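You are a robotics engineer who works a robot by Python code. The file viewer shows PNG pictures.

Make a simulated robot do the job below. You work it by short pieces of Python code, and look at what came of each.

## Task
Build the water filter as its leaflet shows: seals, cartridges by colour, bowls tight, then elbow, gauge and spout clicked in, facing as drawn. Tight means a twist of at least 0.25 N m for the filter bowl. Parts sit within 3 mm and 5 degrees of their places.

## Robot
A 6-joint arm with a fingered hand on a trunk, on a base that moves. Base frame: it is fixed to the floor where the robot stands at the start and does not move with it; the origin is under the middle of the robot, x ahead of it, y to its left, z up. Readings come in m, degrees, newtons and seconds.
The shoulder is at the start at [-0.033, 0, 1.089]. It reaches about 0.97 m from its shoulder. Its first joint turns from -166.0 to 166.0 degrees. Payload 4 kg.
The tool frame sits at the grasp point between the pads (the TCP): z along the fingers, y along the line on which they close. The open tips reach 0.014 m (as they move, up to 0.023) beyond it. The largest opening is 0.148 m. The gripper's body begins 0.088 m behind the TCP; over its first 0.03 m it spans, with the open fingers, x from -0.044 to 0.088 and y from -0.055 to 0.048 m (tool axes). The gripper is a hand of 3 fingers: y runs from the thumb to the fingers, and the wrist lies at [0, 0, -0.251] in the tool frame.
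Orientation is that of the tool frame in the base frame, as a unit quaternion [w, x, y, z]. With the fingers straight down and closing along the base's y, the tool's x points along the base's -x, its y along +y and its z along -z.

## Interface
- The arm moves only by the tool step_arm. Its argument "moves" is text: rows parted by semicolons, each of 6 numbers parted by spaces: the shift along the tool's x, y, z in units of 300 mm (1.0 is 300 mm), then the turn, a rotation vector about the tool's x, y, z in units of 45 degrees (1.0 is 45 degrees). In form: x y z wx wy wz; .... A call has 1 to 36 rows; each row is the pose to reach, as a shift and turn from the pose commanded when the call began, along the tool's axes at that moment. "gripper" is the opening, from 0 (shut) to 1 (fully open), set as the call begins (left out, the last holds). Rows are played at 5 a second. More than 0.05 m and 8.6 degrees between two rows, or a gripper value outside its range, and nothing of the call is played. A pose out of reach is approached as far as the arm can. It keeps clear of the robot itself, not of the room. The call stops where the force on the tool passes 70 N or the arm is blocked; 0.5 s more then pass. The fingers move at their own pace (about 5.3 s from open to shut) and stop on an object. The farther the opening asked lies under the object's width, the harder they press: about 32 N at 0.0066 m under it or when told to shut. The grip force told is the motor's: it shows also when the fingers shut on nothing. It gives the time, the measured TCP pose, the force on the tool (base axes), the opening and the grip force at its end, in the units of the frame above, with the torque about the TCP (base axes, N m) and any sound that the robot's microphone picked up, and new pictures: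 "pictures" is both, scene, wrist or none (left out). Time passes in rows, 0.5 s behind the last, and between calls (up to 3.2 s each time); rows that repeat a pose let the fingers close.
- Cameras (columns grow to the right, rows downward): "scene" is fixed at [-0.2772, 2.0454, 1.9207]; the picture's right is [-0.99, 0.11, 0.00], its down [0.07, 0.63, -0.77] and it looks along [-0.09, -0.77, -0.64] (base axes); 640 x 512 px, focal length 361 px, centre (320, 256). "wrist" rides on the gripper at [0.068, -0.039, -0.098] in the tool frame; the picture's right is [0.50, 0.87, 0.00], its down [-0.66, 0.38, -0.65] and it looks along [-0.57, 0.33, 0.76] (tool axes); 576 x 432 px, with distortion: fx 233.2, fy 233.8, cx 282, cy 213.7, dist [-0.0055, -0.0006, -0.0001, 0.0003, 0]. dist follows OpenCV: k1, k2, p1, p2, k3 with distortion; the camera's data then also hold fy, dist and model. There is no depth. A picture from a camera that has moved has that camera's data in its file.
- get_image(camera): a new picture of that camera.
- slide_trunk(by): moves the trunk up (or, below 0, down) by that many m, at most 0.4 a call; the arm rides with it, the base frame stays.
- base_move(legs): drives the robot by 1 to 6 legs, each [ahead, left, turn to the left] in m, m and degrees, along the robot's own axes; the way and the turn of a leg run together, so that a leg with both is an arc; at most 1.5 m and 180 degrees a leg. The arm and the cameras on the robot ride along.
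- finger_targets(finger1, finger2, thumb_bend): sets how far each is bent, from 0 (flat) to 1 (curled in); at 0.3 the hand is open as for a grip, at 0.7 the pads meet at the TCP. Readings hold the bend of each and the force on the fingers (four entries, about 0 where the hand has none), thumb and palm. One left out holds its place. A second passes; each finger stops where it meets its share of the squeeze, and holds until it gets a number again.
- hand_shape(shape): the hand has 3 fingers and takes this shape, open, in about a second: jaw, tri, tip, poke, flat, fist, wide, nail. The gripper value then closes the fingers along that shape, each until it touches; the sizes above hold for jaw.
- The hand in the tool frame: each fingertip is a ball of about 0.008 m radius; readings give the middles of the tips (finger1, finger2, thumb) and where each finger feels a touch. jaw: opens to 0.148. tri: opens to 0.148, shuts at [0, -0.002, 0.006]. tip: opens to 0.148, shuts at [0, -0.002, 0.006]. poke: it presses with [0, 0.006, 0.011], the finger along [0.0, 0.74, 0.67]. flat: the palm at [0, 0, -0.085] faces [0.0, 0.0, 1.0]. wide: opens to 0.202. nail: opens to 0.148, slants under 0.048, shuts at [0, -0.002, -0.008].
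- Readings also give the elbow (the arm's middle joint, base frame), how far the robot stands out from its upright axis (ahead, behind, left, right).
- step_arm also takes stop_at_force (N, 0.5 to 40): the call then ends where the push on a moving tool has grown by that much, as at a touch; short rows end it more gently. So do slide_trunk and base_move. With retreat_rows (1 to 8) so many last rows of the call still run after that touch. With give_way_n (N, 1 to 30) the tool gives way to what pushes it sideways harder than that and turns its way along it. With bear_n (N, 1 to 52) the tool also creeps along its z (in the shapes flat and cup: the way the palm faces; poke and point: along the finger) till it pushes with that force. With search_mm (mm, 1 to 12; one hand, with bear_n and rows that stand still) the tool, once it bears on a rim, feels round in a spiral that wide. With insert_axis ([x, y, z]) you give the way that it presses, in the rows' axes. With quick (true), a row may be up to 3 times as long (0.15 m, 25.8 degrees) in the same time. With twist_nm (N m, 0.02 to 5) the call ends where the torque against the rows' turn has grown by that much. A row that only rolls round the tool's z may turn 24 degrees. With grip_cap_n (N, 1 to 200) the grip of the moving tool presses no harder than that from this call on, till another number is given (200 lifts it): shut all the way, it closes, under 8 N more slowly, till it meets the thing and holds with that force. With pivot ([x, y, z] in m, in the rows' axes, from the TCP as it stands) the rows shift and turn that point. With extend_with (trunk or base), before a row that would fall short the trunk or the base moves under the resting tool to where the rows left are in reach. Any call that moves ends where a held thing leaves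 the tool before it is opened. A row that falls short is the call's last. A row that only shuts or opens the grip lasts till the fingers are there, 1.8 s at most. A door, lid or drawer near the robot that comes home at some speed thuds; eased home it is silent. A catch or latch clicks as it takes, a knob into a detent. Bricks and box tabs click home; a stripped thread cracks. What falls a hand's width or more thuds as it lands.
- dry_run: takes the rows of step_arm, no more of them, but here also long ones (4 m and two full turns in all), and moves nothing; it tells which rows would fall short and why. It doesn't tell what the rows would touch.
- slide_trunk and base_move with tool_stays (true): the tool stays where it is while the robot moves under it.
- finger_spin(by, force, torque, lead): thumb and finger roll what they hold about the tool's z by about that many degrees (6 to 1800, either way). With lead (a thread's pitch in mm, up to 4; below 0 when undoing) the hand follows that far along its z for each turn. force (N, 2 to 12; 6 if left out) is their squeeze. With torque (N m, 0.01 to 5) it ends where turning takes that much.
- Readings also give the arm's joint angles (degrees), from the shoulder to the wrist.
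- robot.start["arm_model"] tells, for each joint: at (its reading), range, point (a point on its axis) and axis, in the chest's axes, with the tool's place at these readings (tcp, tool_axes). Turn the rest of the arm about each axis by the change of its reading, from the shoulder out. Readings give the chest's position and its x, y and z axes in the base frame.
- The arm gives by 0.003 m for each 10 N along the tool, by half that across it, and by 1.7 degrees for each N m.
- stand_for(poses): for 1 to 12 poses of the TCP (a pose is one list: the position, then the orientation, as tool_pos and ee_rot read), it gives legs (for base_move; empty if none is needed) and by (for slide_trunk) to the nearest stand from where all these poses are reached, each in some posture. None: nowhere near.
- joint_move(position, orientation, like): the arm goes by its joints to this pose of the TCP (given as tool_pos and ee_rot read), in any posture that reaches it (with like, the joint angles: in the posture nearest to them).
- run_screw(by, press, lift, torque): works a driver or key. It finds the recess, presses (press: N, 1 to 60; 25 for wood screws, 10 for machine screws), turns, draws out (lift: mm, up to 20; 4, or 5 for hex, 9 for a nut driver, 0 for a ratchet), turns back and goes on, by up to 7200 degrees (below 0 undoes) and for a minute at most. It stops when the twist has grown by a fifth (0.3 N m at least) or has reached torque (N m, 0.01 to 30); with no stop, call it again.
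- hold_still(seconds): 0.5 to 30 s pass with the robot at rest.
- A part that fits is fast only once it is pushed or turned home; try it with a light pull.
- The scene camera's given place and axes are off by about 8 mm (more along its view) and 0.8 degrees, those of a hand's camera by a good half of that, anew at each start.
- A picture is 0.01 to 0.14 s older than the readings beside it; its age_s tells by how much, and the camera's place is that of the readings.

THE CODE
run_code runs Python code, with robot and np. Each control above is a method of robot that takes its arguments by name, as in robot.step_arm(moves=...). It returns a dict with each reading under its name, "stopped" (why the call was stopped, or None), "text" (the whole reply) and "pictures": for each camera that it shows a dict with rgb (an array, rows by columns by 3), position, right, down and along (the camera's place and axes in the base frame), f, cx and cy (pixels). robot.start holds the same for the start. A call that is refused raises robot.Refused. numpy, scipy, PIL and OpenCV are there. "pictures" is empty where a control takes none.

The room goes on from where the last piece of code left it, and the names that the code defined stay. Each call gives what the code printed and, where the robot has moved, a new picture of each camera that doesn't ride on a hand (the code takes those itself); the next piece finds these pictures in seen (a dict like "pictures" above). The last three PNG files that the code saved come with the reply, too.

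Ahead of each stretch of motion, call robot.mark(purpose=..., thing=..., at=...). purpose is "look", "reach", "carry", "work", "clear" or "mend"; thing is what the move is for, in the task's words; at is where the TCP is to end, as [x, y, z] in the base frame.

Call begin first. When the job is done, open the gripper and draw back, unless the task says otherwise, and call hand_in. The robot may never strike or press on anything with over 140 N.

Request:
begin()

```text
The code runs in /workdir/runs/start0.
t: 0.0
tool_pos: [0.2791, -0.3077, 1.1157]
ee_rot: [0.0, 0.0, 1.0, 0.0]
wrist_force: [1.0, 0.9, 0.0]
moment: [-0.02, -0.03, 0.0]
grip_width: 0.1479
gripper_force: 0.0
shape: jaw
bend: [0.3, 0.3, 0.3]
finger forces: [0.0, 0.0, 0.0, 0.1, 0.0, 0.1]
fingertips: [[0.0707, 0.041, 0.0061], [-0.071, 0.041, 0.0056], [-0.0002, -0.0814, 0.0063]]
joint angles: [49.4, 3.5, 0.0, 100.5, 7.4, 70.1, -141.6]
elbow: [0.0651, -0.0475, 1.4501]
trunk travel left (down, up): [-0.241, 0.076]
robot x, y, heading: [-0.0017, -0.0041, 0.0]
stands out: [0.362, 0.297, 0.357, 0.399]
chest position: [-0.0618, 0.0005, 1.0936]
chest axes: [[0.9871, 0.0, -0.1602], [0.0, 1.0, 0.0], [0.1602, 0.0, 0.9871]]
at 0 s; pictures: scene
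```

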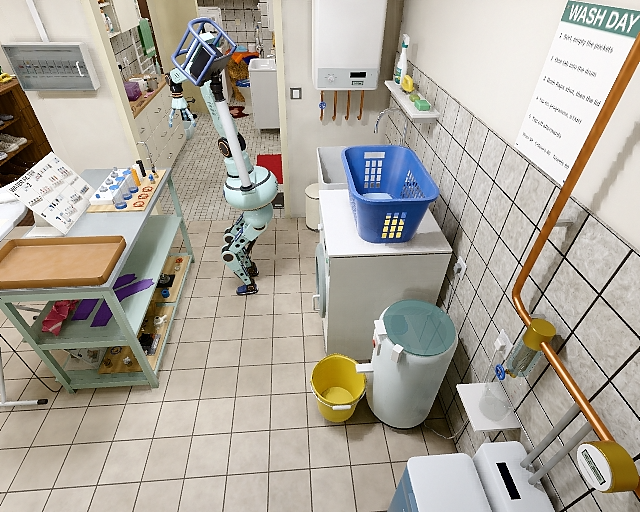

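```python
import numpy as np, cv2, json
from PIL import Image
print(robot.start.keys())
print(robot.start['arm_model'])
print({k:v for k,v in robot.start['pictures']['scene'].items() if k!='rgb'})
r=robot.get_image(camera='wrist')
print(r.keys()); print(r['text'])
p=r['pictures']['wrist']; print({k:v for k,v in p.items() if k!='rgb'})
Image.fromarray(p['rgb']).resize((1152,864),Image.LANCZOS).save('w.png')
s=robot.start['pictures']['scene']['rgb']
Image.fromarray(s[120:320,0:200]).resize((1200,1200),Image.LANCZOS).save('s.png')
```

```text
dict_keys(['stopped', 'text', 't', 'tool_pos', 'ee_rot', 'wrist_force', 'moment', 'grip_width', 'gripper_force', 'shape', 'bend', 'finger forces', 'fingertips', 'joint angles', 'elbow', 'trunk travel left (down, up)', 'robot x, y, heading', 'stands out', 'chest position', 'chest axes', 'pictures', 'arm_model'])
{'at': [49.42, 3.47, 0.0, 100.54, 7.44, 70.11, -141.6], 'range': [[-164.0, 164.0], [-84.0, 118.0], [0.0, 0.0], [2.0, 147.0], [-164.0, 164.0], [-115.0, 115.0], [-172.0, 172.0]], 'point': [[0.03, 0.0, -0.1675], [0.03, 0.0, 0.0], [0.0344, -0.0052, 0.1121], [0.0694, -0.046, 0.3714], [0.1452, -0.1345, 0.3815], [0.2935, -0.3077, 0.3247], [0.3048, -0.3077, 0.2556]], 'axis': [[0.0, 0.0, -1.0], [0.7595, 0.6505, 0.0], [0.0, 0.0, 0.0], [0.7595, 0.6505, 0.0], [0.6312, -0.7369, -0.242], [0.7735, 0.6213, 0.1257], [0.1605, -0.0001, -0.987]], 'slides': [False, False, False, False, False, False, False], 'tcp': [0.3338, -0.3077, 0.0773], 'tool_axes': [[-0.987, -0.0001, -0.1605], [-0.0001, 1.0, -0.0001], [0.1605, -0.0001, -0.987]]}
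{'position': array([-0.2772,  2.0454,  1.9207]), 'right': array([-0.9938,  0.1108,  0.    ]), 'down': array([ 0.0705,  0.632 , -0.7718]), 'along': array([-0.0855, -0.767 , -0.6359]), 'f': 361.0, 'cx': 320.0, 'cy': 256.0, 'age_s': 0.14}
dict_keys(['stopped', 'text', 'taken', 'pictures'])
taken
{'position': array([ 0.2117, -0.3464,  1.2138]), 'right': array([-0.4992,  0.8665,  0.0011]), 'down': array([0.6547, 0.3764, 0.6555]), 'along': array([ 0.5675,  0.328 , -0.7552]), 'f': 233.2, 'cx': 282.0, 'cy': 213.7, 'fy': 233.8, 'dist': array([-0.0055, -0.0006, -0.0001,  0.0003,  0.    ]), 'model': 'radial', 'age_s': 0.137}
at 0 s; pictures: w.png, s.png
```

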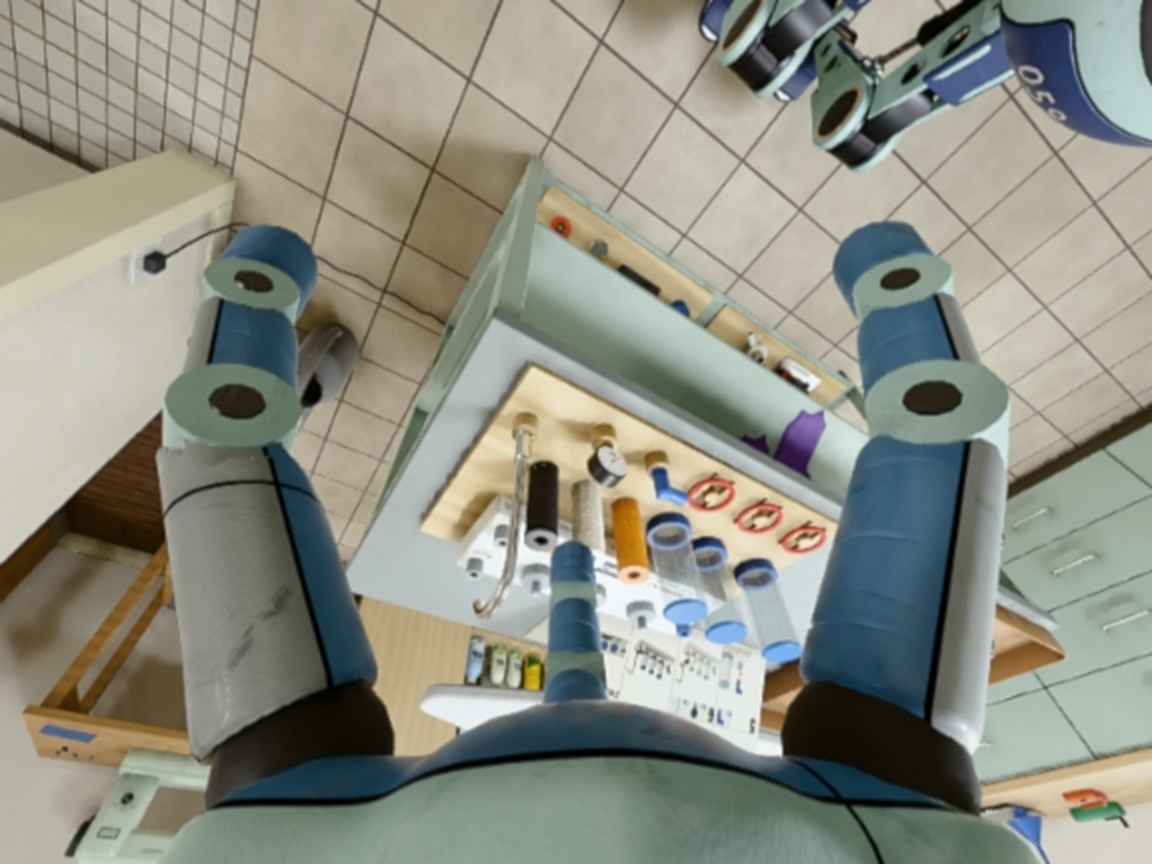

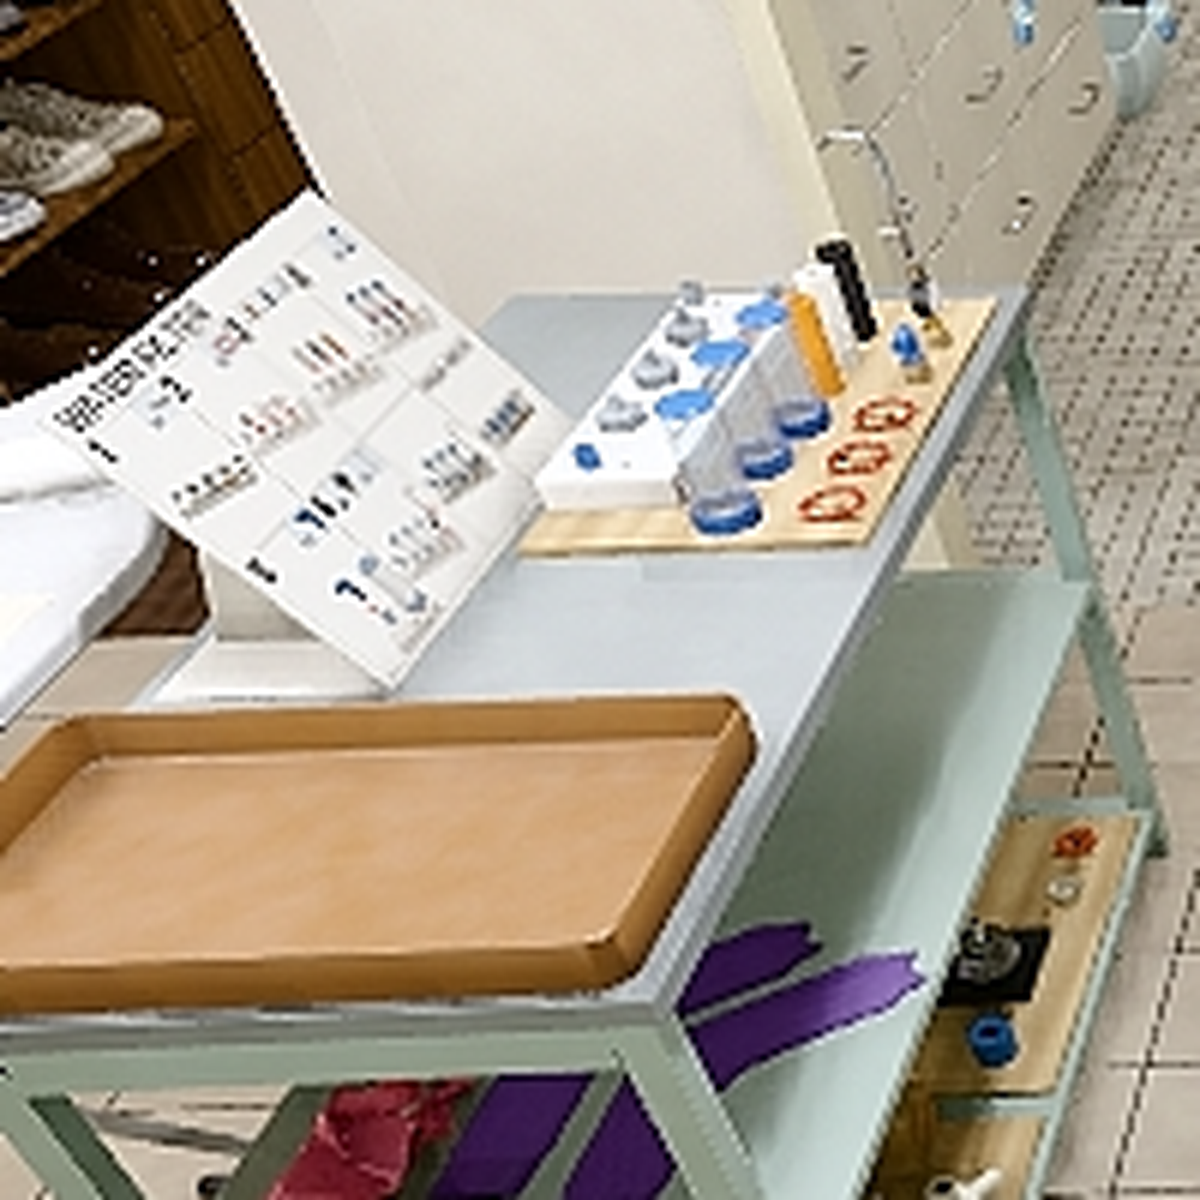

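```python
from scipy.spatial.transform import Rotation as Rot
np.set_printoptions(precision=4,suppress=True,linewidth=160)
W0=p; S0=robot.start['pictures']['scene']
def K(c): return np.array([[c['f'],0,c['cx']],[0,c.get('fy',c['f']),c['cy']],[0,0,1.]])
def RC(c):
    M=np.array([c['right'],c['down'],c['along']]).T
    u,_,v=np.linalg.svd(M); return u@v
def ray(c,uv):
    x=cv2.undistortPoints(np.array([[uv]],float),K(c),np.array(c.get('dist',np.zeros(5)),float))[0,0]
    d=RC(c)@np.array([x[0],x[1],1]); return d/np.linalg.norm(d)
def proj(c,P):
    P=np.atleast_2d(np.array(P,float)); Q=(P-c['position'])@RC(c)
    return cv2.projectPoints(Q,np.zeros(3),np.zeros(3),K(c),np.array(c.get('dist',np.zeros(5)),float))[0][:,0]
def tri(obs):
    A=np.zeros((3,3));b=np.zeros(3)
    for c,uv in obs:
        d=ray(c,uv);M=np.eye(3)-np.outer(d,d);A+=M;b+=M@c['position']
    P=np.linalg.solve(A,b)
    return P,[round(float(np.linalg.norm(proj(c,P)[0]-uv)),2) for c,uv in obs]
def onz(c,uv,z):
    d=ray(c,uv);return c['position']+d*(z-c['position'][2])/d[2]
def sc(u,v): return (u/6-.5,120+v/6-.5)
def wc(u,v): return (u/2-.5,v/2-.5)
for n,a,b in [('boardNR',(530,363),(998,298)),('table',(497,312),(1025,288)),('seal1',(711,494),(886,413)),('seal2',(758,517),(860,458)),('seal3',(803,538),(832,505)),('bowl3top',(780,651),(683,405)),('bowl1top',(685,611),(762,314)),('orange top',(633,574),(797,298)),('blacktop',(541,540),(835,245))]:
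    print(n,tri([(W0,wc(*a)),(S0,sc(*b))]))
Image.fromarray(W0['rgb'][160:400,190:430]).rotate(180).resize((1200,1200),Image.LANCZOS).save('w.png')
```

```text
boardNR (array([ 0.4667, -0.2494,  0.8393]), [12.25, 4.03])
table (array([ 0.4453, -0.2975,  0.8268]), [15.55, 4.74])
seal1 (array([0.5164, 0.0253, 0.8497]), [9.27, 4.24])
seal2 (array([0.521 , 0.1099, 0.8478]), [8.53, 4.25])
seal3 (array([0.5238, 0.1966, 0.8477]), [8.18, 4.43])
bowl3top (array([0.6201, 0.2052, 0.9598]), [8.0, 4.24])
bowl1top (array([0.6016, 0.0302, 0.96  ]), [9.55, 4.21])
orange top (array([ 0.5958, -0.0456,  0.9392]), [10.16, 4.26])
blacktop (array([ 0.5913, -0.1663,  0.9393]), [11.21, 4.14])
at 0 s; pictures: w.png
```

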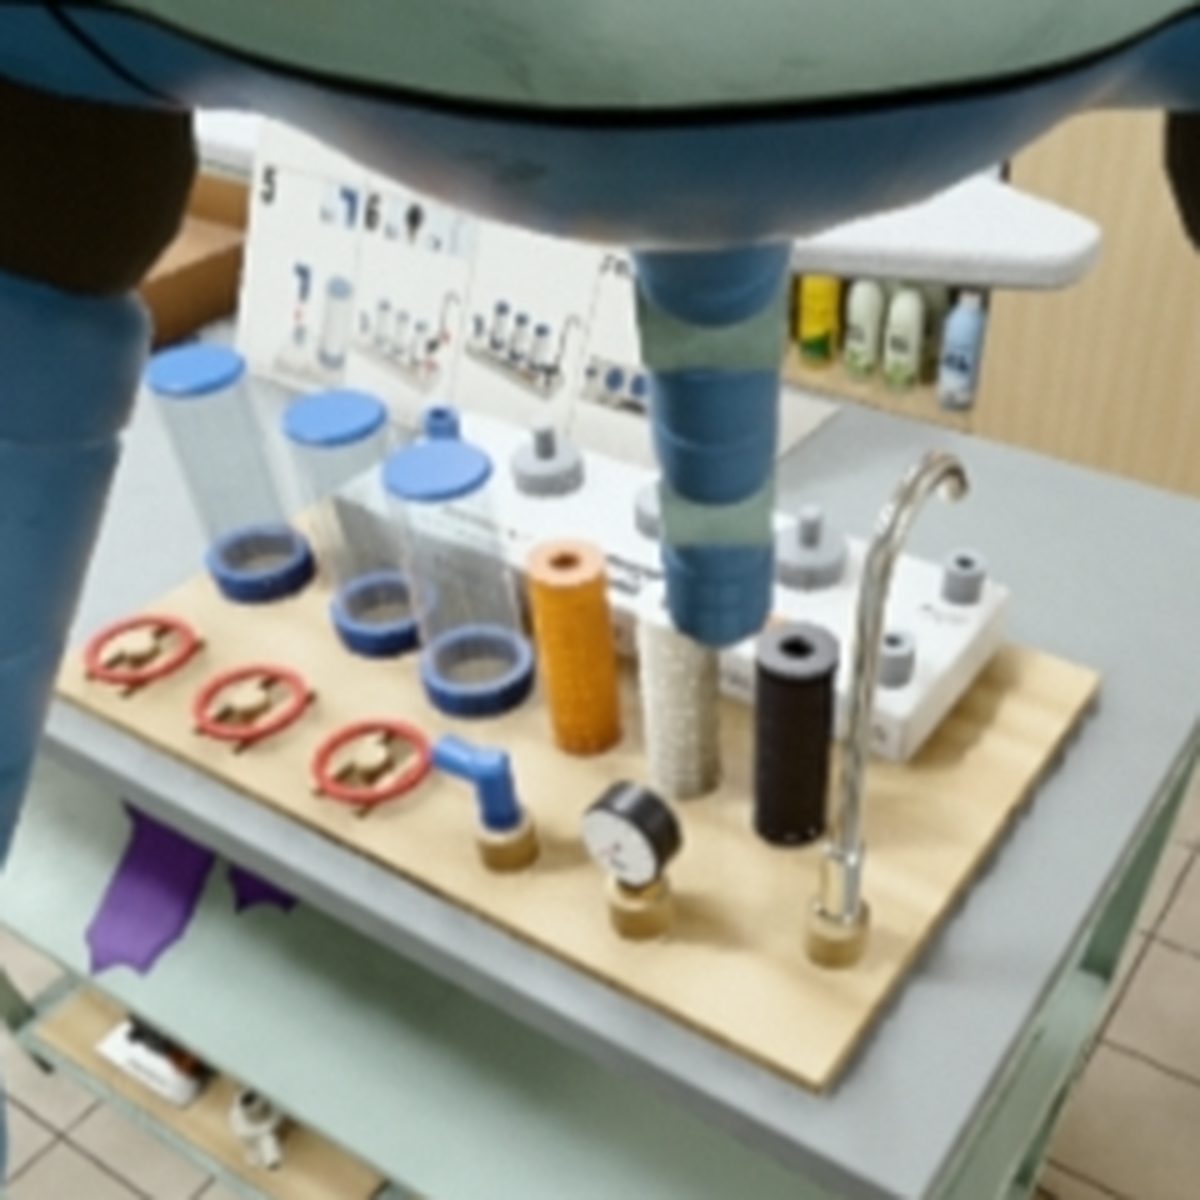

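```python
AM=robot.start['arm_model']
def fk_chest(q):
    R=np.eye(3);t=np.zeros(3); pts=[]
    for i in range(7):
        a=np.array(AM['axis'][i]);pt=np.array(AM['point'][i])
        pts.append(R@pt+t)
        if np.linalg.norm(a)<.5: continue
        Ri=Rot.from_rotvec(a/np.linalg.norm(a)*np.radians(q[i]-AM['at'][i])).as_matrix()
        t=t+R@(pt-Ri@pt);R=R@Ri
    return R@np.array(AM['tcp'])+t,R@np.array(AM['tool_axes']).T,np.array(pts)
def q2R(q): return Rot.from_quat([q[1],q[2],q[3],q[0]]).as_matrix()
def R2q(R):
    q=Rot.from_matrix(R).as_quat();return [float(q[3]),float(q[0]),float(q[1]),float(q[2])]
def Rdown(yaw): return Rot.from_euler('z',yaw,degrees=True).as_matrix()@np.diag([-1.,1,-1])
st=robot.start
C=np.array(st['chest axes']).T;cp=np.array(st['chest position'])
a,b,c=fk_chest(st['joint angles']);print(C@a+cp,C@b,c@C.T+cp)
for uv in [(390,695),(570,420),(660,1010),(1025,288),(515,297),(522,550),(865,542)]:
    print(uv,onz(S0,sc(*uv),0.80),onz(S0,sc(*uv),0.83))
def w2(u,v): return (430-u/5-.5,400-v/5-.5)
for n,uv,z in [('leafBL',(235,365),.82),('leafBR',(770,475),.82),('boardNR',(820,1088),.83),('boardFR',(1100,675),.83),('bossL',(545,460),.88),('bossR',(810,548),.88),('sockL',(440,412),.885),('sockR',(965,562),.885),('sockR2',(893,642),.885)]:
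    print(n,onz(W0,w2(*uv),z))
poses=[[0.72,0.2,1.05,0,0,1,0],[0.72,-0.17,1.1,0,0,1,0],[0.52,0.2,.84,0,0,1,0],[0.5,-0.18,.86,0,0,1,0],[0.72,0.1,1.16,0,0,1,0]]
print(robot.stand_for(poses=poses))
Image.fromarray(s[0:320,120:340]).resize((880,1280),Image.LANCZOS).save('s.png')
```

```text
[ 0.2802 -0.3074  1.1164] [[-1.     -0.0007  0.    ]
 [-0.0007  1.     -0.0007]
 [-0.     -0.0007 -1.    ]] [[-0.059   0.0005  0.9235]
 [-0.0322  0.0005  1.0888]
 [-0.0098 -0.0047  1.1987]
 [ 0.0663 -0.0456  1.449 ]
 [ 0.1428 -0.1341  1.4469]
 [ 0.2802 -0.3073  1.3671]
 [ 0.2802 -0.3073  1.2971]]
(390, 695) [0.8854 0.3756 0.8   ] [0.8543 0.4203 0.83  ]
(570, 420) [ 0.9084 -0.117   0.8   ] [ 0.8767 -0.0591  0.83  ]
(660, 1010) [0.5192 0.8101 0.8   ] [0.4978 0.8432 0.83  ]
(1025, 288) [ 0.4987 -0.3829  0.8   ] [ 0.4779 -0.3179  0.83  ]
(515, 297) [ 1.0768 -0.4241  0.8   ] [ 1.0405 -0.358   0.83  ]
(522, 550) [0.8612 0.1421 0.8   ] [0.8307 0.193  0.83  ]
(865, 542) [0.5384 0.1637 0.8   ] [0.5165 0.2141 0.83  ]
leafBL [0.8132 0.449  0.82  ]
leafBR [0.8696 0.0078 0.82  ]
boardNR [ 0.4452 -0.2485  0.83  ]
boardFR [ 0.7535 -0.2586  0.83  ]
bossL [0.7195 0.076  0.88  ]
bossR [ 0.7124 -0.1018  0.88  ]
sockL [0.7283 0.1603 0.885 ]
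sockR [ 0.7328 -0.1806  0.885 ]
sockR2 [ 0.6515 -0.1778  0.885 ]
{'stopped': None, 'text': 'legs: [[0.15, 0.0, 0.0], [0.0, 0.0, -30.0]]\nby: 0.0', 'legs': [[0.15, 0.0, 0.0], [0.0, 0.0, -30.0]], 'by': 0.0, 'pictures': {}}
at 0 s; pictures: scene, s.png
```

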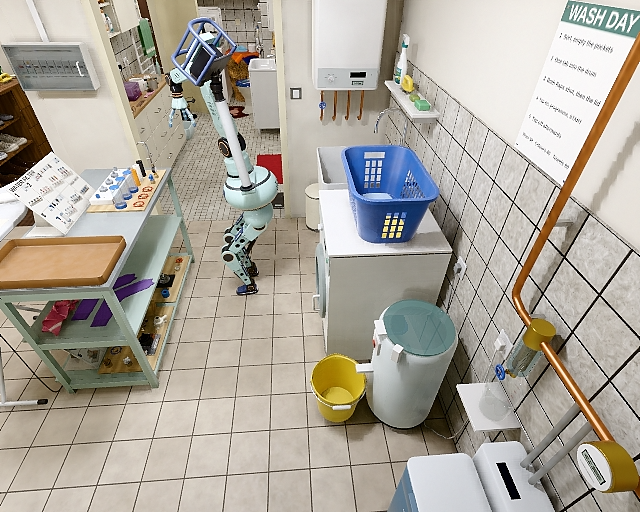

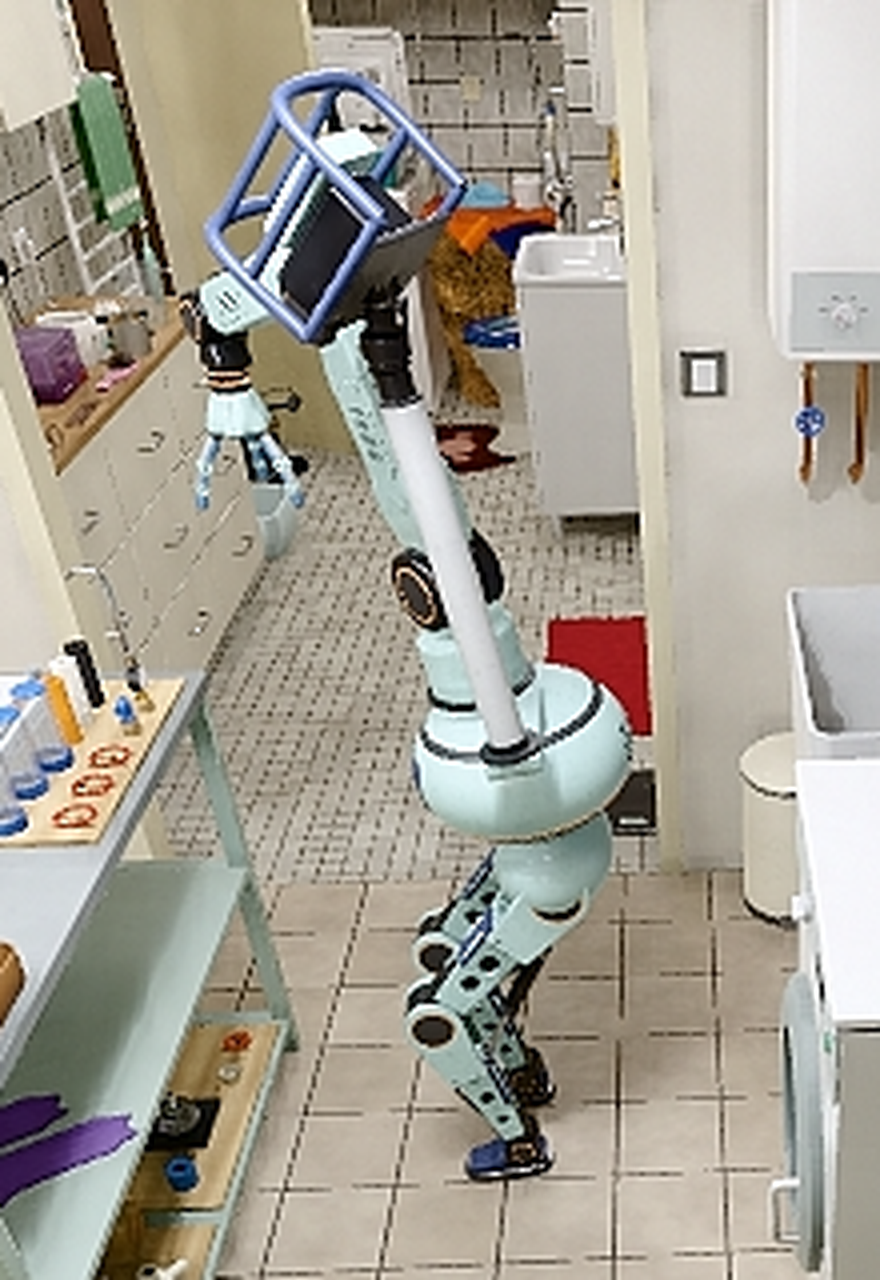

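```python
print('knee',tri([(W0,wc(850,135)),(S0,(120+425/4,1030/4))]))
print('hip front',[onz(S0,(120+415/4,755/4),z) for z in (.8,.85,.9)], [onz(W0,wc(1030,95),z) for z in (.8,.85)])
from scipy.optimize import least_squares
RNG=np.array(AM['range'])
def ik(P,R,q0,cp,C):
    idx=[0,1,3,4,5,6]
    def f(x):
        q=np.zeros(7);q[idx]=x;a,b,_=fk_chest(q)
        return np.r_[(C@a+cp-P)*3,Rot.from_matrix(C@b@R.T).as_rotvec()]
    o=least_squares(f,np.array(q0)[idx]);q=np.zeros(7);q[idx]=o.x
    return q,np.abs(o.fun).max()
cp2=cp+[0.18,0,0]
for P in [(0.5,0.2,.84),(0.5,0.03,.84),(0.72,.08,.88),(0.72,-.1,1.15),(0.73,-.18,1.1),(0.49,-.18,.9),(0.73,.16,1.0),(.68,.22,1.08)]:
    print(P,[ik(np.array(P),Rdown(y),[0,20,0,90,0,70,-90],cp2,C) for y in (-30,)])
print(ik(np.array([.6,0,1]),Rdown(0),[0,20,0,90,0,70,-90],cp2,C))
```

```text
knee (array([0.1227, 0.1104, 0.3655]), [8.7, 3.26])
hip front [array([ 0.1016, -0.0367,  0.8   ]), array([0.0847, 0.0562, 0.85  ]), array([0.0678, 0.1491, 0.9   ])] [array([ 0.0748, -0.0329,  0.8   ]), array([ 0.0913, -0.0708,  0.85  ])]
(0.5, 0.2, 0.84) [(array([-29.8647,  23.2154,   0.    , 124.2423, -10.9207,  24.9362, -20.5351]), np.float64(3.7717406075115586e-08))]
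(0.5, 0.03, 0.84) [(array([ -4.8475,  17.9094,   0.    , 133.8145,  -2.3871,  19.1131, -52.9628]), np.float64(3.58046925441613e-13))]
(0.72, 0.08, 0.88) [(array([ -8.1034,  35.7228,   0.    ,  85.9054,  -1.7151,  49.2643, -50.8819]), np.float64(2.727272816633542e-11))]
(0.72, -0.1, 1.15) [(array([ 11.05  ,  23.5175,   0.    ,  60.9311,   1.7588,  86.5101, -71.0171]), np.float64(4.7077814979701316e-09))]
(0.73, -0.18, 1.1) [(array([ 18.722 ,  29.5386,   0.    ,  59.3602,   2.9695,  82.3804, -78.8903]), np.float64(4.4054505043966685e-08))]
(0.49, -0.18, 0.9) [(array([ 28.8398,  13.2147,   0.    , 126.708 ,   8.312 ,  32.2662, -95.5715]), np.float64(1.0468954072892835e-10))]
(0.73, 0.16, 1.0) [(array([-16.2038,  31.2931,   0.    ,  72.794 ,  -2.7872,  67.0868, -42.9089]), np.float64(3.655942215630148e-11))]
(0.68, 0.22, 1.08) [(array([-24.2774,  23.8394,   0.    ,  72.9637,  -3.9179,  74.8233, -34.973 ]), np.float64(2.6568680588923144e-09))]
(array([  0.0742,   9.3527,   0.    , 109.0778,   0.008 ,  52.3585, -90.0793]), np.float64(6.912278416315587e-09))
at 0 s; pictures: none, as the robot has not moved
```

```python
from scipy.spatial.transform import Slerp
from scipy.ndimage import gaussian_filter1d
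LAST=robot.start; PICS={'w0':W0}; POSES={'w0':(np.array(LAST['tool_pos']),q2R(LAST['ee_rot']))}; READ={'w0':LAST}
def pose(): return np.array(LAST['tool_pos']),q2R(LAST['ee_rot'])
def ypr(R):
    return Rot.from_matrix(R@np.diag([-1.,1,-1])).as_euler('ZYX',degrees=True)
def rep(r,full=False):
    global LAST
    if 'tool_pos' in r: LAST=r
    if full: print(r['text']); return
    P,R=pose()
    print('t',r['t'],'stop',r['stopped'],'pos',P,'ypr',ypr(R).round(2),'F',r['wrist_force'],'M',r['moment'],'w',r['grip_width'],'gf',r['gripper_force'],'ff',r['finger forces'])
    ex={k:v for k,v in r.items() if k not in robot.start}
    if ex: print('  extra',ex)
def snap(name,r=None,scale=2,save=True):
    if r is None or 'wrist' not in r['pictures']: r=robot.get_image(camera='wrist')
    PICS[name]=r['pictures']['wrist'];POSES[name]=pose();READ[name]={k:v for k,v in LAST.items() if k!='pictures'}
    if save: Image.fromarray(PICS[name]['rgb']).rotate(180).resize((576*scale,432*scale),Image.LANCZOS).save(name+'.png')
    return PICS[name]
def snapavg(name,n=4,**k):
    ims=[robot.get_image(camera='wrist') for i in range(n)]
    r=ims[-1]; r['pictures']['wrist']['rgb']=np.mean([i['pictures']['wrist']['rgb'].astype(float) for i in ims],0).round().astype(np.uint8)
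    return snap(name,r,**k)
def plan(wps,v=0.04,w=7.5,smooth=0.03,start=None):
    P0,R0=start or pose()
    Ps=[P0]+[np.array(a,float) for a,b in wps];Rs=[R0]
    for a,b in wps: Rs.append(Rs[-1] if b is None else b)
    d=[max(np.linalg.norm(Ps[i+1]-Ps[i])/v,np.degrees(Rot.from_matrix(Rs[i].T@Rs[i+1]).magnitude())/w,1e-3) for i in range(len(wps))]
    s=np.r_[0,np.cumsum(d)];N=600;u=np.linspace(0,s[-1],N)
    PP=np.array([np.interp(u,s,[p[k] for p in Ps]) for k in range(3)]).T
    if len(wps)>1 and smooth>0:
        sig=min(smooth/2/v/(s[-1]/N),N/8);m=N-1
        ext=np.r_[2*PP[0]-PP[m:0:-1],PP,2*PP[-1]-PP[-2::-1]]
        PP=gaussian_filter1d(ext,sig,axis=0)[m:m+N]
    sl=Slerp(s,Rot.from_matrix(Rs))
    n=max(int(np.ceil(s[-1]+1)),2)
    wt=np.ones(n);wt[0]=wt[-1]=.5
    tt=np.cumsum(wt)/wt.sum()*s[-1];tt=np.minimum(tt,s[-1])
    return [(np.array([np.interp(t,u,PP[:,k]) for k in range(3)]),sl(t).as_matrix()) for t in tt]
def rows(path,start=None):
    P0,R0=start or pose()
    return '; '.join(' '.join('%.5f'%x for x in np.r_[R0.T@(P-P0)/.3,np.degrees(Rot.from_matrix(R0.T@R).as_rotvec())/45]) for P,R in path)
def go(wps,v=0.04,w=7.5,smooth=0.03,hold=0,**kw):
    path=plan(wps,v,w,smooth);path+=[path[-1]]*hold
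    start=pose()
    while path:
        r=robot.step_arm(moves=rows(path[:36],start),**kw);rep(r)
        if r['stopped']: break
        start=path[:36][-1];path=path[36:]
    return r
robot.mark(purpose='reach',thing='water filter parts on the bench',at=[0.459,-0.308,1.116])
r=robot.base_move(legs=[[0.18,0,0]]);rep(r,True)
snapavg('w1');
```

```text
t: 1.8
tool_pos: [0.4601, -0.3062, 1.1162]
ee_rot: [0.0, -0.001, 1.0, 0.0]
wrist_force: [1.3, -1.5, 0.5]
moment: [0.03, 0.02, 0.01]
grip_width: 0.1479
gripper_force: 0.0
shape: jaw
bend: [0.3, 0.3, 0.3]
finger forces: [0.0, 0.0, 0.1, 0.0, 0.1, 0.1]
fingertips: [[0.0707, 0.041, 0.0061], [-0.071, 0.041, 0.0056], [-0.0002, -0.0814, 0.0063]]
joint angles: [49.4, 3.5, 0.0, 100.5, 7.4, 70.1, -141.6]
elbow: [0.2457, -0.0455, 1.4494]
trunk travel left (down, up): [-0.241, 0.076]
robot x, y, heading: [0.18, 0.0001, -0.0]
stands out: [0.363, 0.296, 0.357, 0.399]
chest position: [0.1174, -0.0, 1.0941]
chest axes: [[0.987, 0.0015, -0.1607], [-0.0015, 1.0, 0.0], [0.1607, 0.0002, 0.987]]
at 2 s; pictures: scene, w1.png
```

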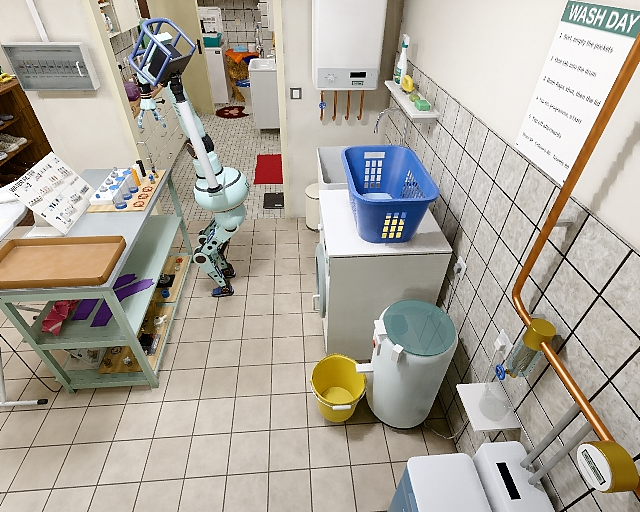

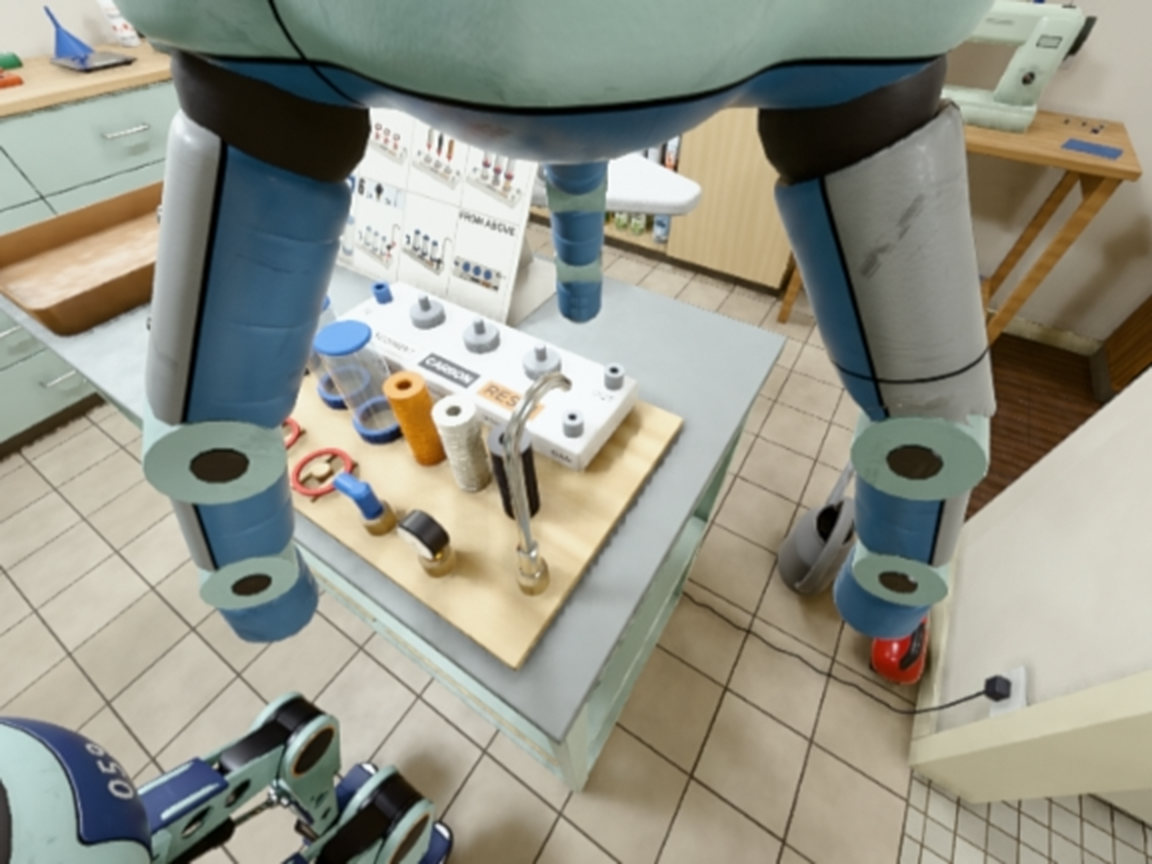

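```python
def U(x,y,s=2): # from rotated, scaled picture to raw pixel
    return (575-((x+.5)/s-.5),431-((y+.5)/s-.5))
def W(x,y): return ((x+.5)/2-.5,(y+.5)/2-.5)
def w2(u,v): return (429-((u+.5)/5-.5),399-((v+.5)/5-.5))
W1=PICS['w1']
for n,a,b in [('boardNR',w2(820,1088),U(517,667)),('boardFR',w2(1100,675),U(683,419)),('tableNR',W(497,312),U(560,742)),('spouttip',w2(955,490),U(566,388)),('postL',w2(545,430),U(423,298)),('postR',w2(810,512),U(541,349)),('sockL',w2(440,412),U(380,286)),('sockOut',w2(965,562),U(614,369)),('sockBar',w2(893,642),U(573,417)),('orange',w2(565,560),U(404,383)),('bowl1',w2(437,468),U(343,337)),('seal1',w2(372,762),U(322,472))]:
    print(n,tri([(W0,a),(W1,b)]))
print('leafBR',onz(W1,U(508,320),.82), tri([(W1,U(508,320)),(S0,sc(575,425))]))
def crop(name,x0,y0,x1,y1,s=6,out='c.png'):
    im=Image.fromarray(PICS[name]['rgb']).rotate(180).crop((x0,y0,x1,y1)).resize(((x1-x0)*s,(y1-y0)*s),Image.BICUBIC);im.save(out)
crop('w1',140,50,350,310,5)
```

```text
boardNR (array([ 0.4516, -0.2476,  0.819 ]), [0.78, 0.99])
boardFR (array([ 0.7549, -0.2604,  0.8285]), [0.63, 0.75])
tableNR (array([ 0.4284, -0.2997,  0.7971]), [1.48, 1.91])
spouttip (array([ 0.5701, -0.2265,  1.0117]), [1.02, 1.37])
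postL (array([0.7161, 0.0691, 0.8992]), [0.59, 0.7])
postR (array([ 0.7029, -0.1083,  0.9043]), [1.28, 1.54])
sockL (array([0.7209, 0.1516, 0.8879]), [0.74, 0.87])
sockOut (array([ 0.7329, -0.1818,  0.8843]), [0.4, 0.48])
sockBar (array([ 0.6515, -0.1795,  0.8842]), [0.67, 0.82])
orange (array([ 0.5771, -0.0476,  0.9268]), [0.63, 0.78])
bowl1 (array([0.5791, 0.0211, 0.9508]), [0.88, 1.09])
seal1 (array([0.498 , 0.0227, 0.8373]), [0.77, 0.95])
leafBR [0.8158 0.0278 0.82  ] (array([0.8179, 0.0165, 0.8476]), [8.06, 4.29])
at 2 s; pictures: c.png
```

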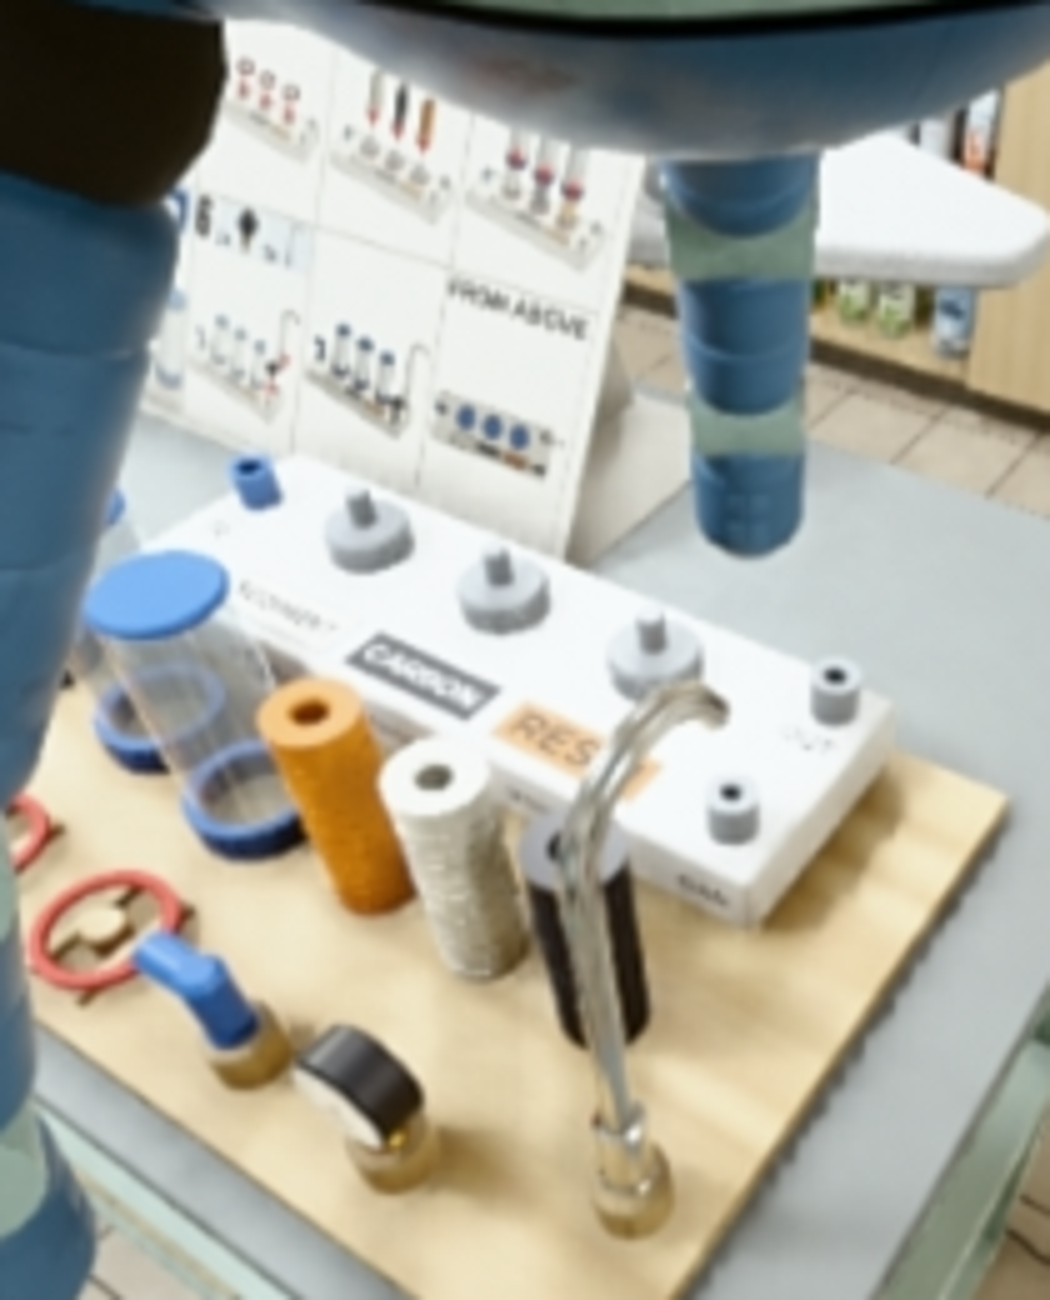

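```python
def Rt(yaw,tilt,tyaw=0):
    # tilt the fingers forward (towards azimuth tyaw)
    ax=Rot.from_euler('z',tyaw,degrees=True).apply([0,-1,0])
    return Rot.from_rotvec(ax*np.radians(tilt)).as_matrix()@Rdown(yaw)
CAMT=np.array([0.068,-0.039,-0.098])
Rl=Rt(-27,29,3);Pl=np.array([0.63,0.20,1.11])-Rl@CAMT
print(Pl)
Pm=np.array([0.60,-0.05,1.10]);Rm=Rt(-22,3)
print(robot.dry_run(moves=rows([(Pm,Rm),(Pl,Rl)]))['text'])
robot.mark(purpose='look',thing='leaflet',at=list(Pl))
go([(Pm,Rm)]);snapavg('w2')
go([(Pl,Rl)]);snapavg('w3',scale=3);
```

```text
[0.7459 0.2059 1.0623]
every row is in reach
fingertips at the last pose, as now bent (base frame): [[0.708, 0.274, 1.037], [0.819, 0.209, 1.097], [0.716, 0.132, 1.037]]
t 4.1 stop None pos [ 0.5977 -0.0506  1.1011] ypr [-22.17  -2.72   1.  ] F [0.5, -0.1, -0.3] M [0.02, -0.02, 0.01] w 0.1479 gf 0.0 ff [0.0, 0.0, 0.0, 0.0, 0.1, 0.1]
  extra {"joints allow a turn about the tool's z of": [240.0, -90.0]}
t 6.5 stop None pos [0.7477 0.2061 1.0597] ypr [-30.33 -24.91  15.59] F [1.1, -0.2, 0.2] M [0.03, -0.01, -0.03] w 0.1479 gf 0.0 ff [0.0, 0.0, 0.1, 0.0, 0.0, 0.1]
  extra {"joints allow a turn about the tool's z of": [190.0, -140.0]}
at 7 s; pictures: scene, w2.png, w3.png
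```

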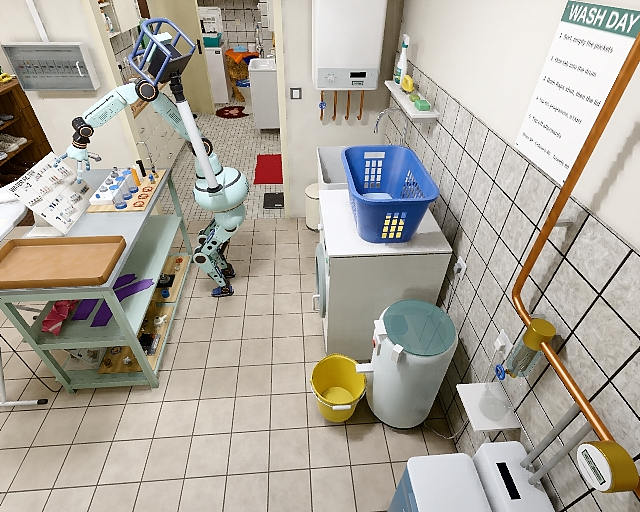

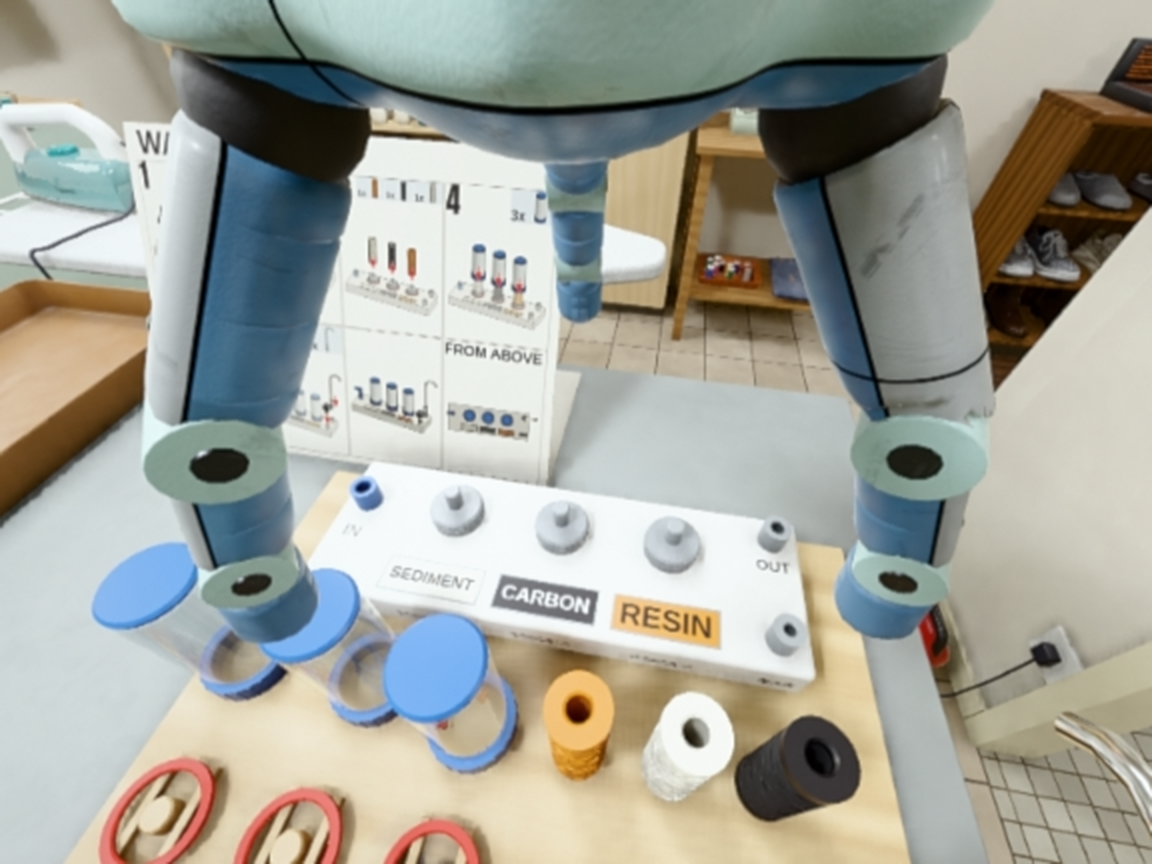

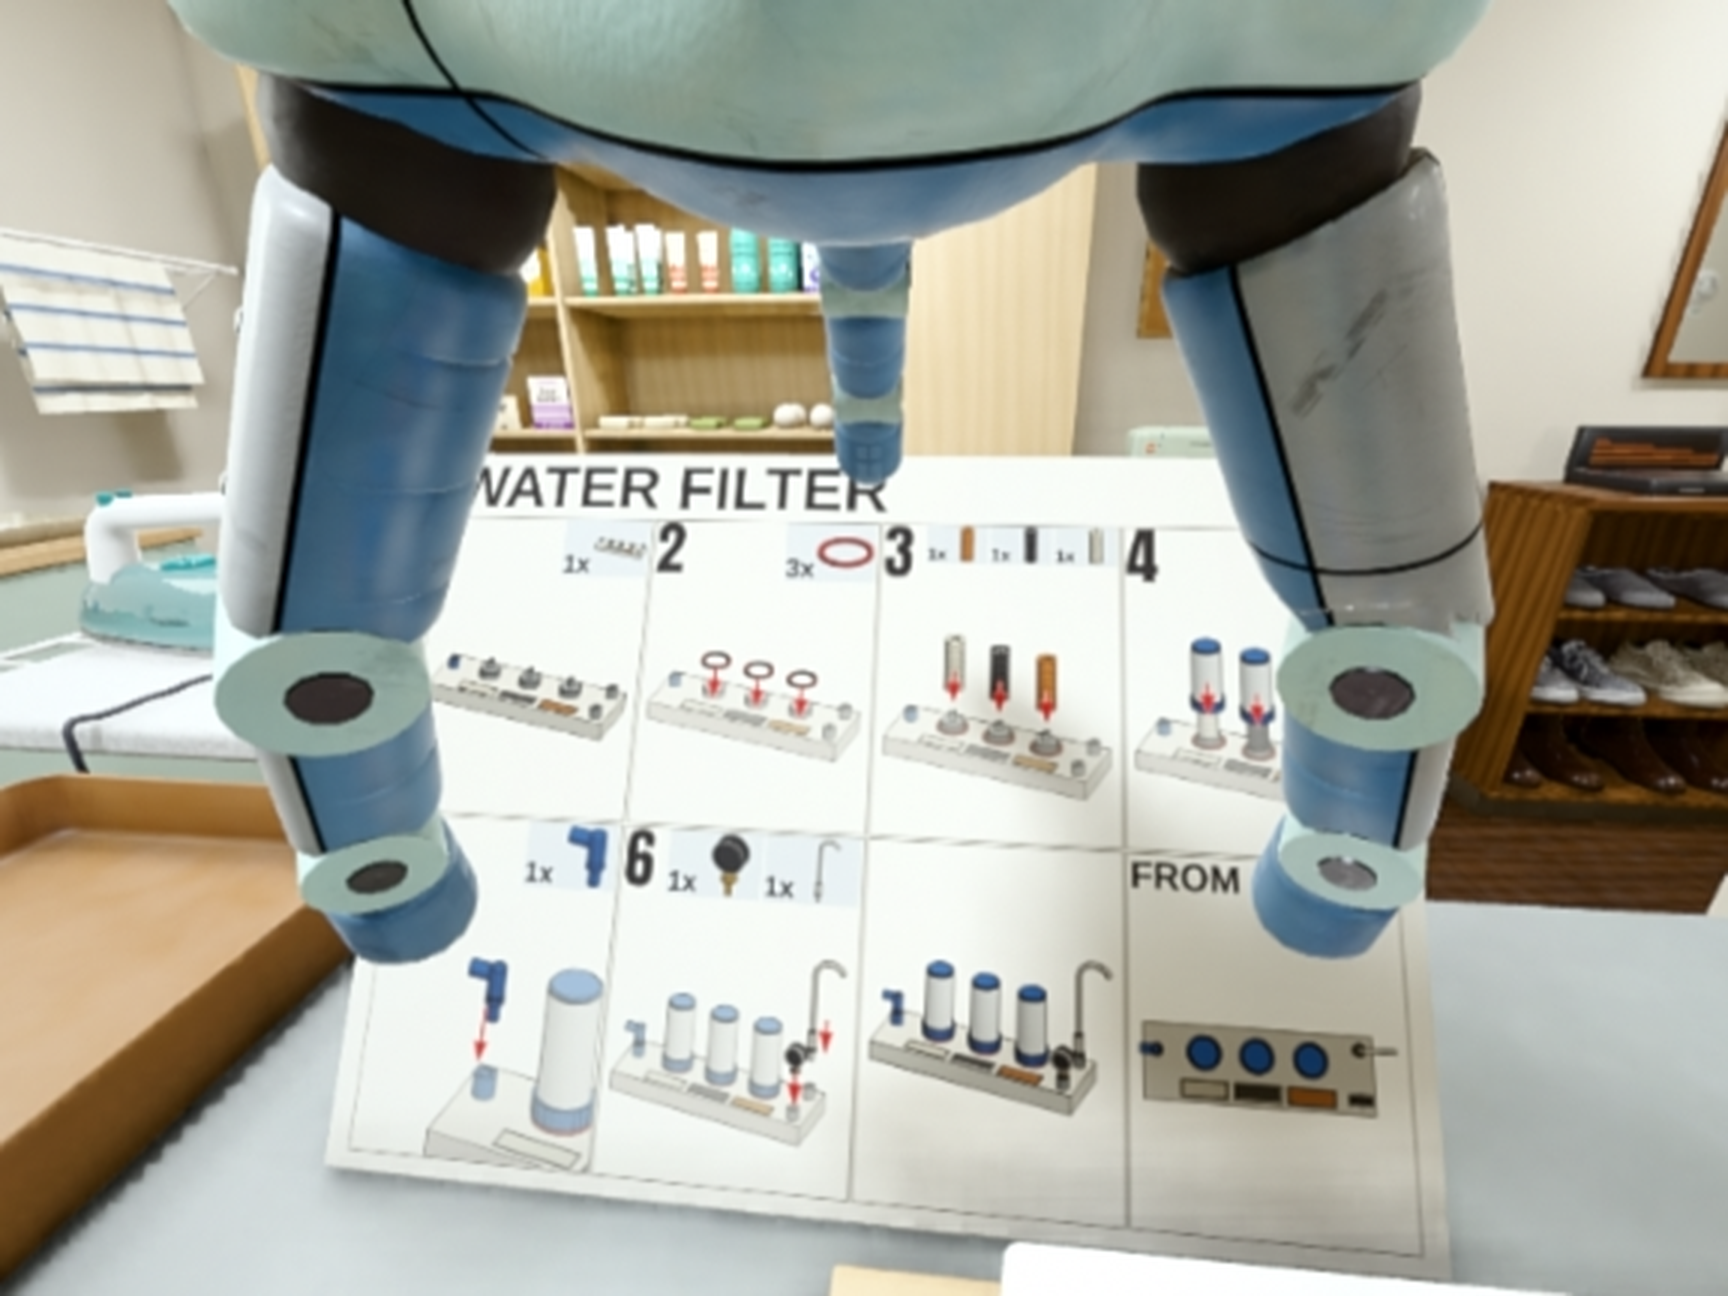

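```python
snapavg('w3',n=10,save=False)
crop('w3',280,300,480,390,8,'c1.png');crop('w3',130,265,295,400,8,'c2.png');crop('w3',205,170,435,275,7,'c3.png')
```

```text
at 7 s; pictures: c1.png, c2.png, c3.png
```

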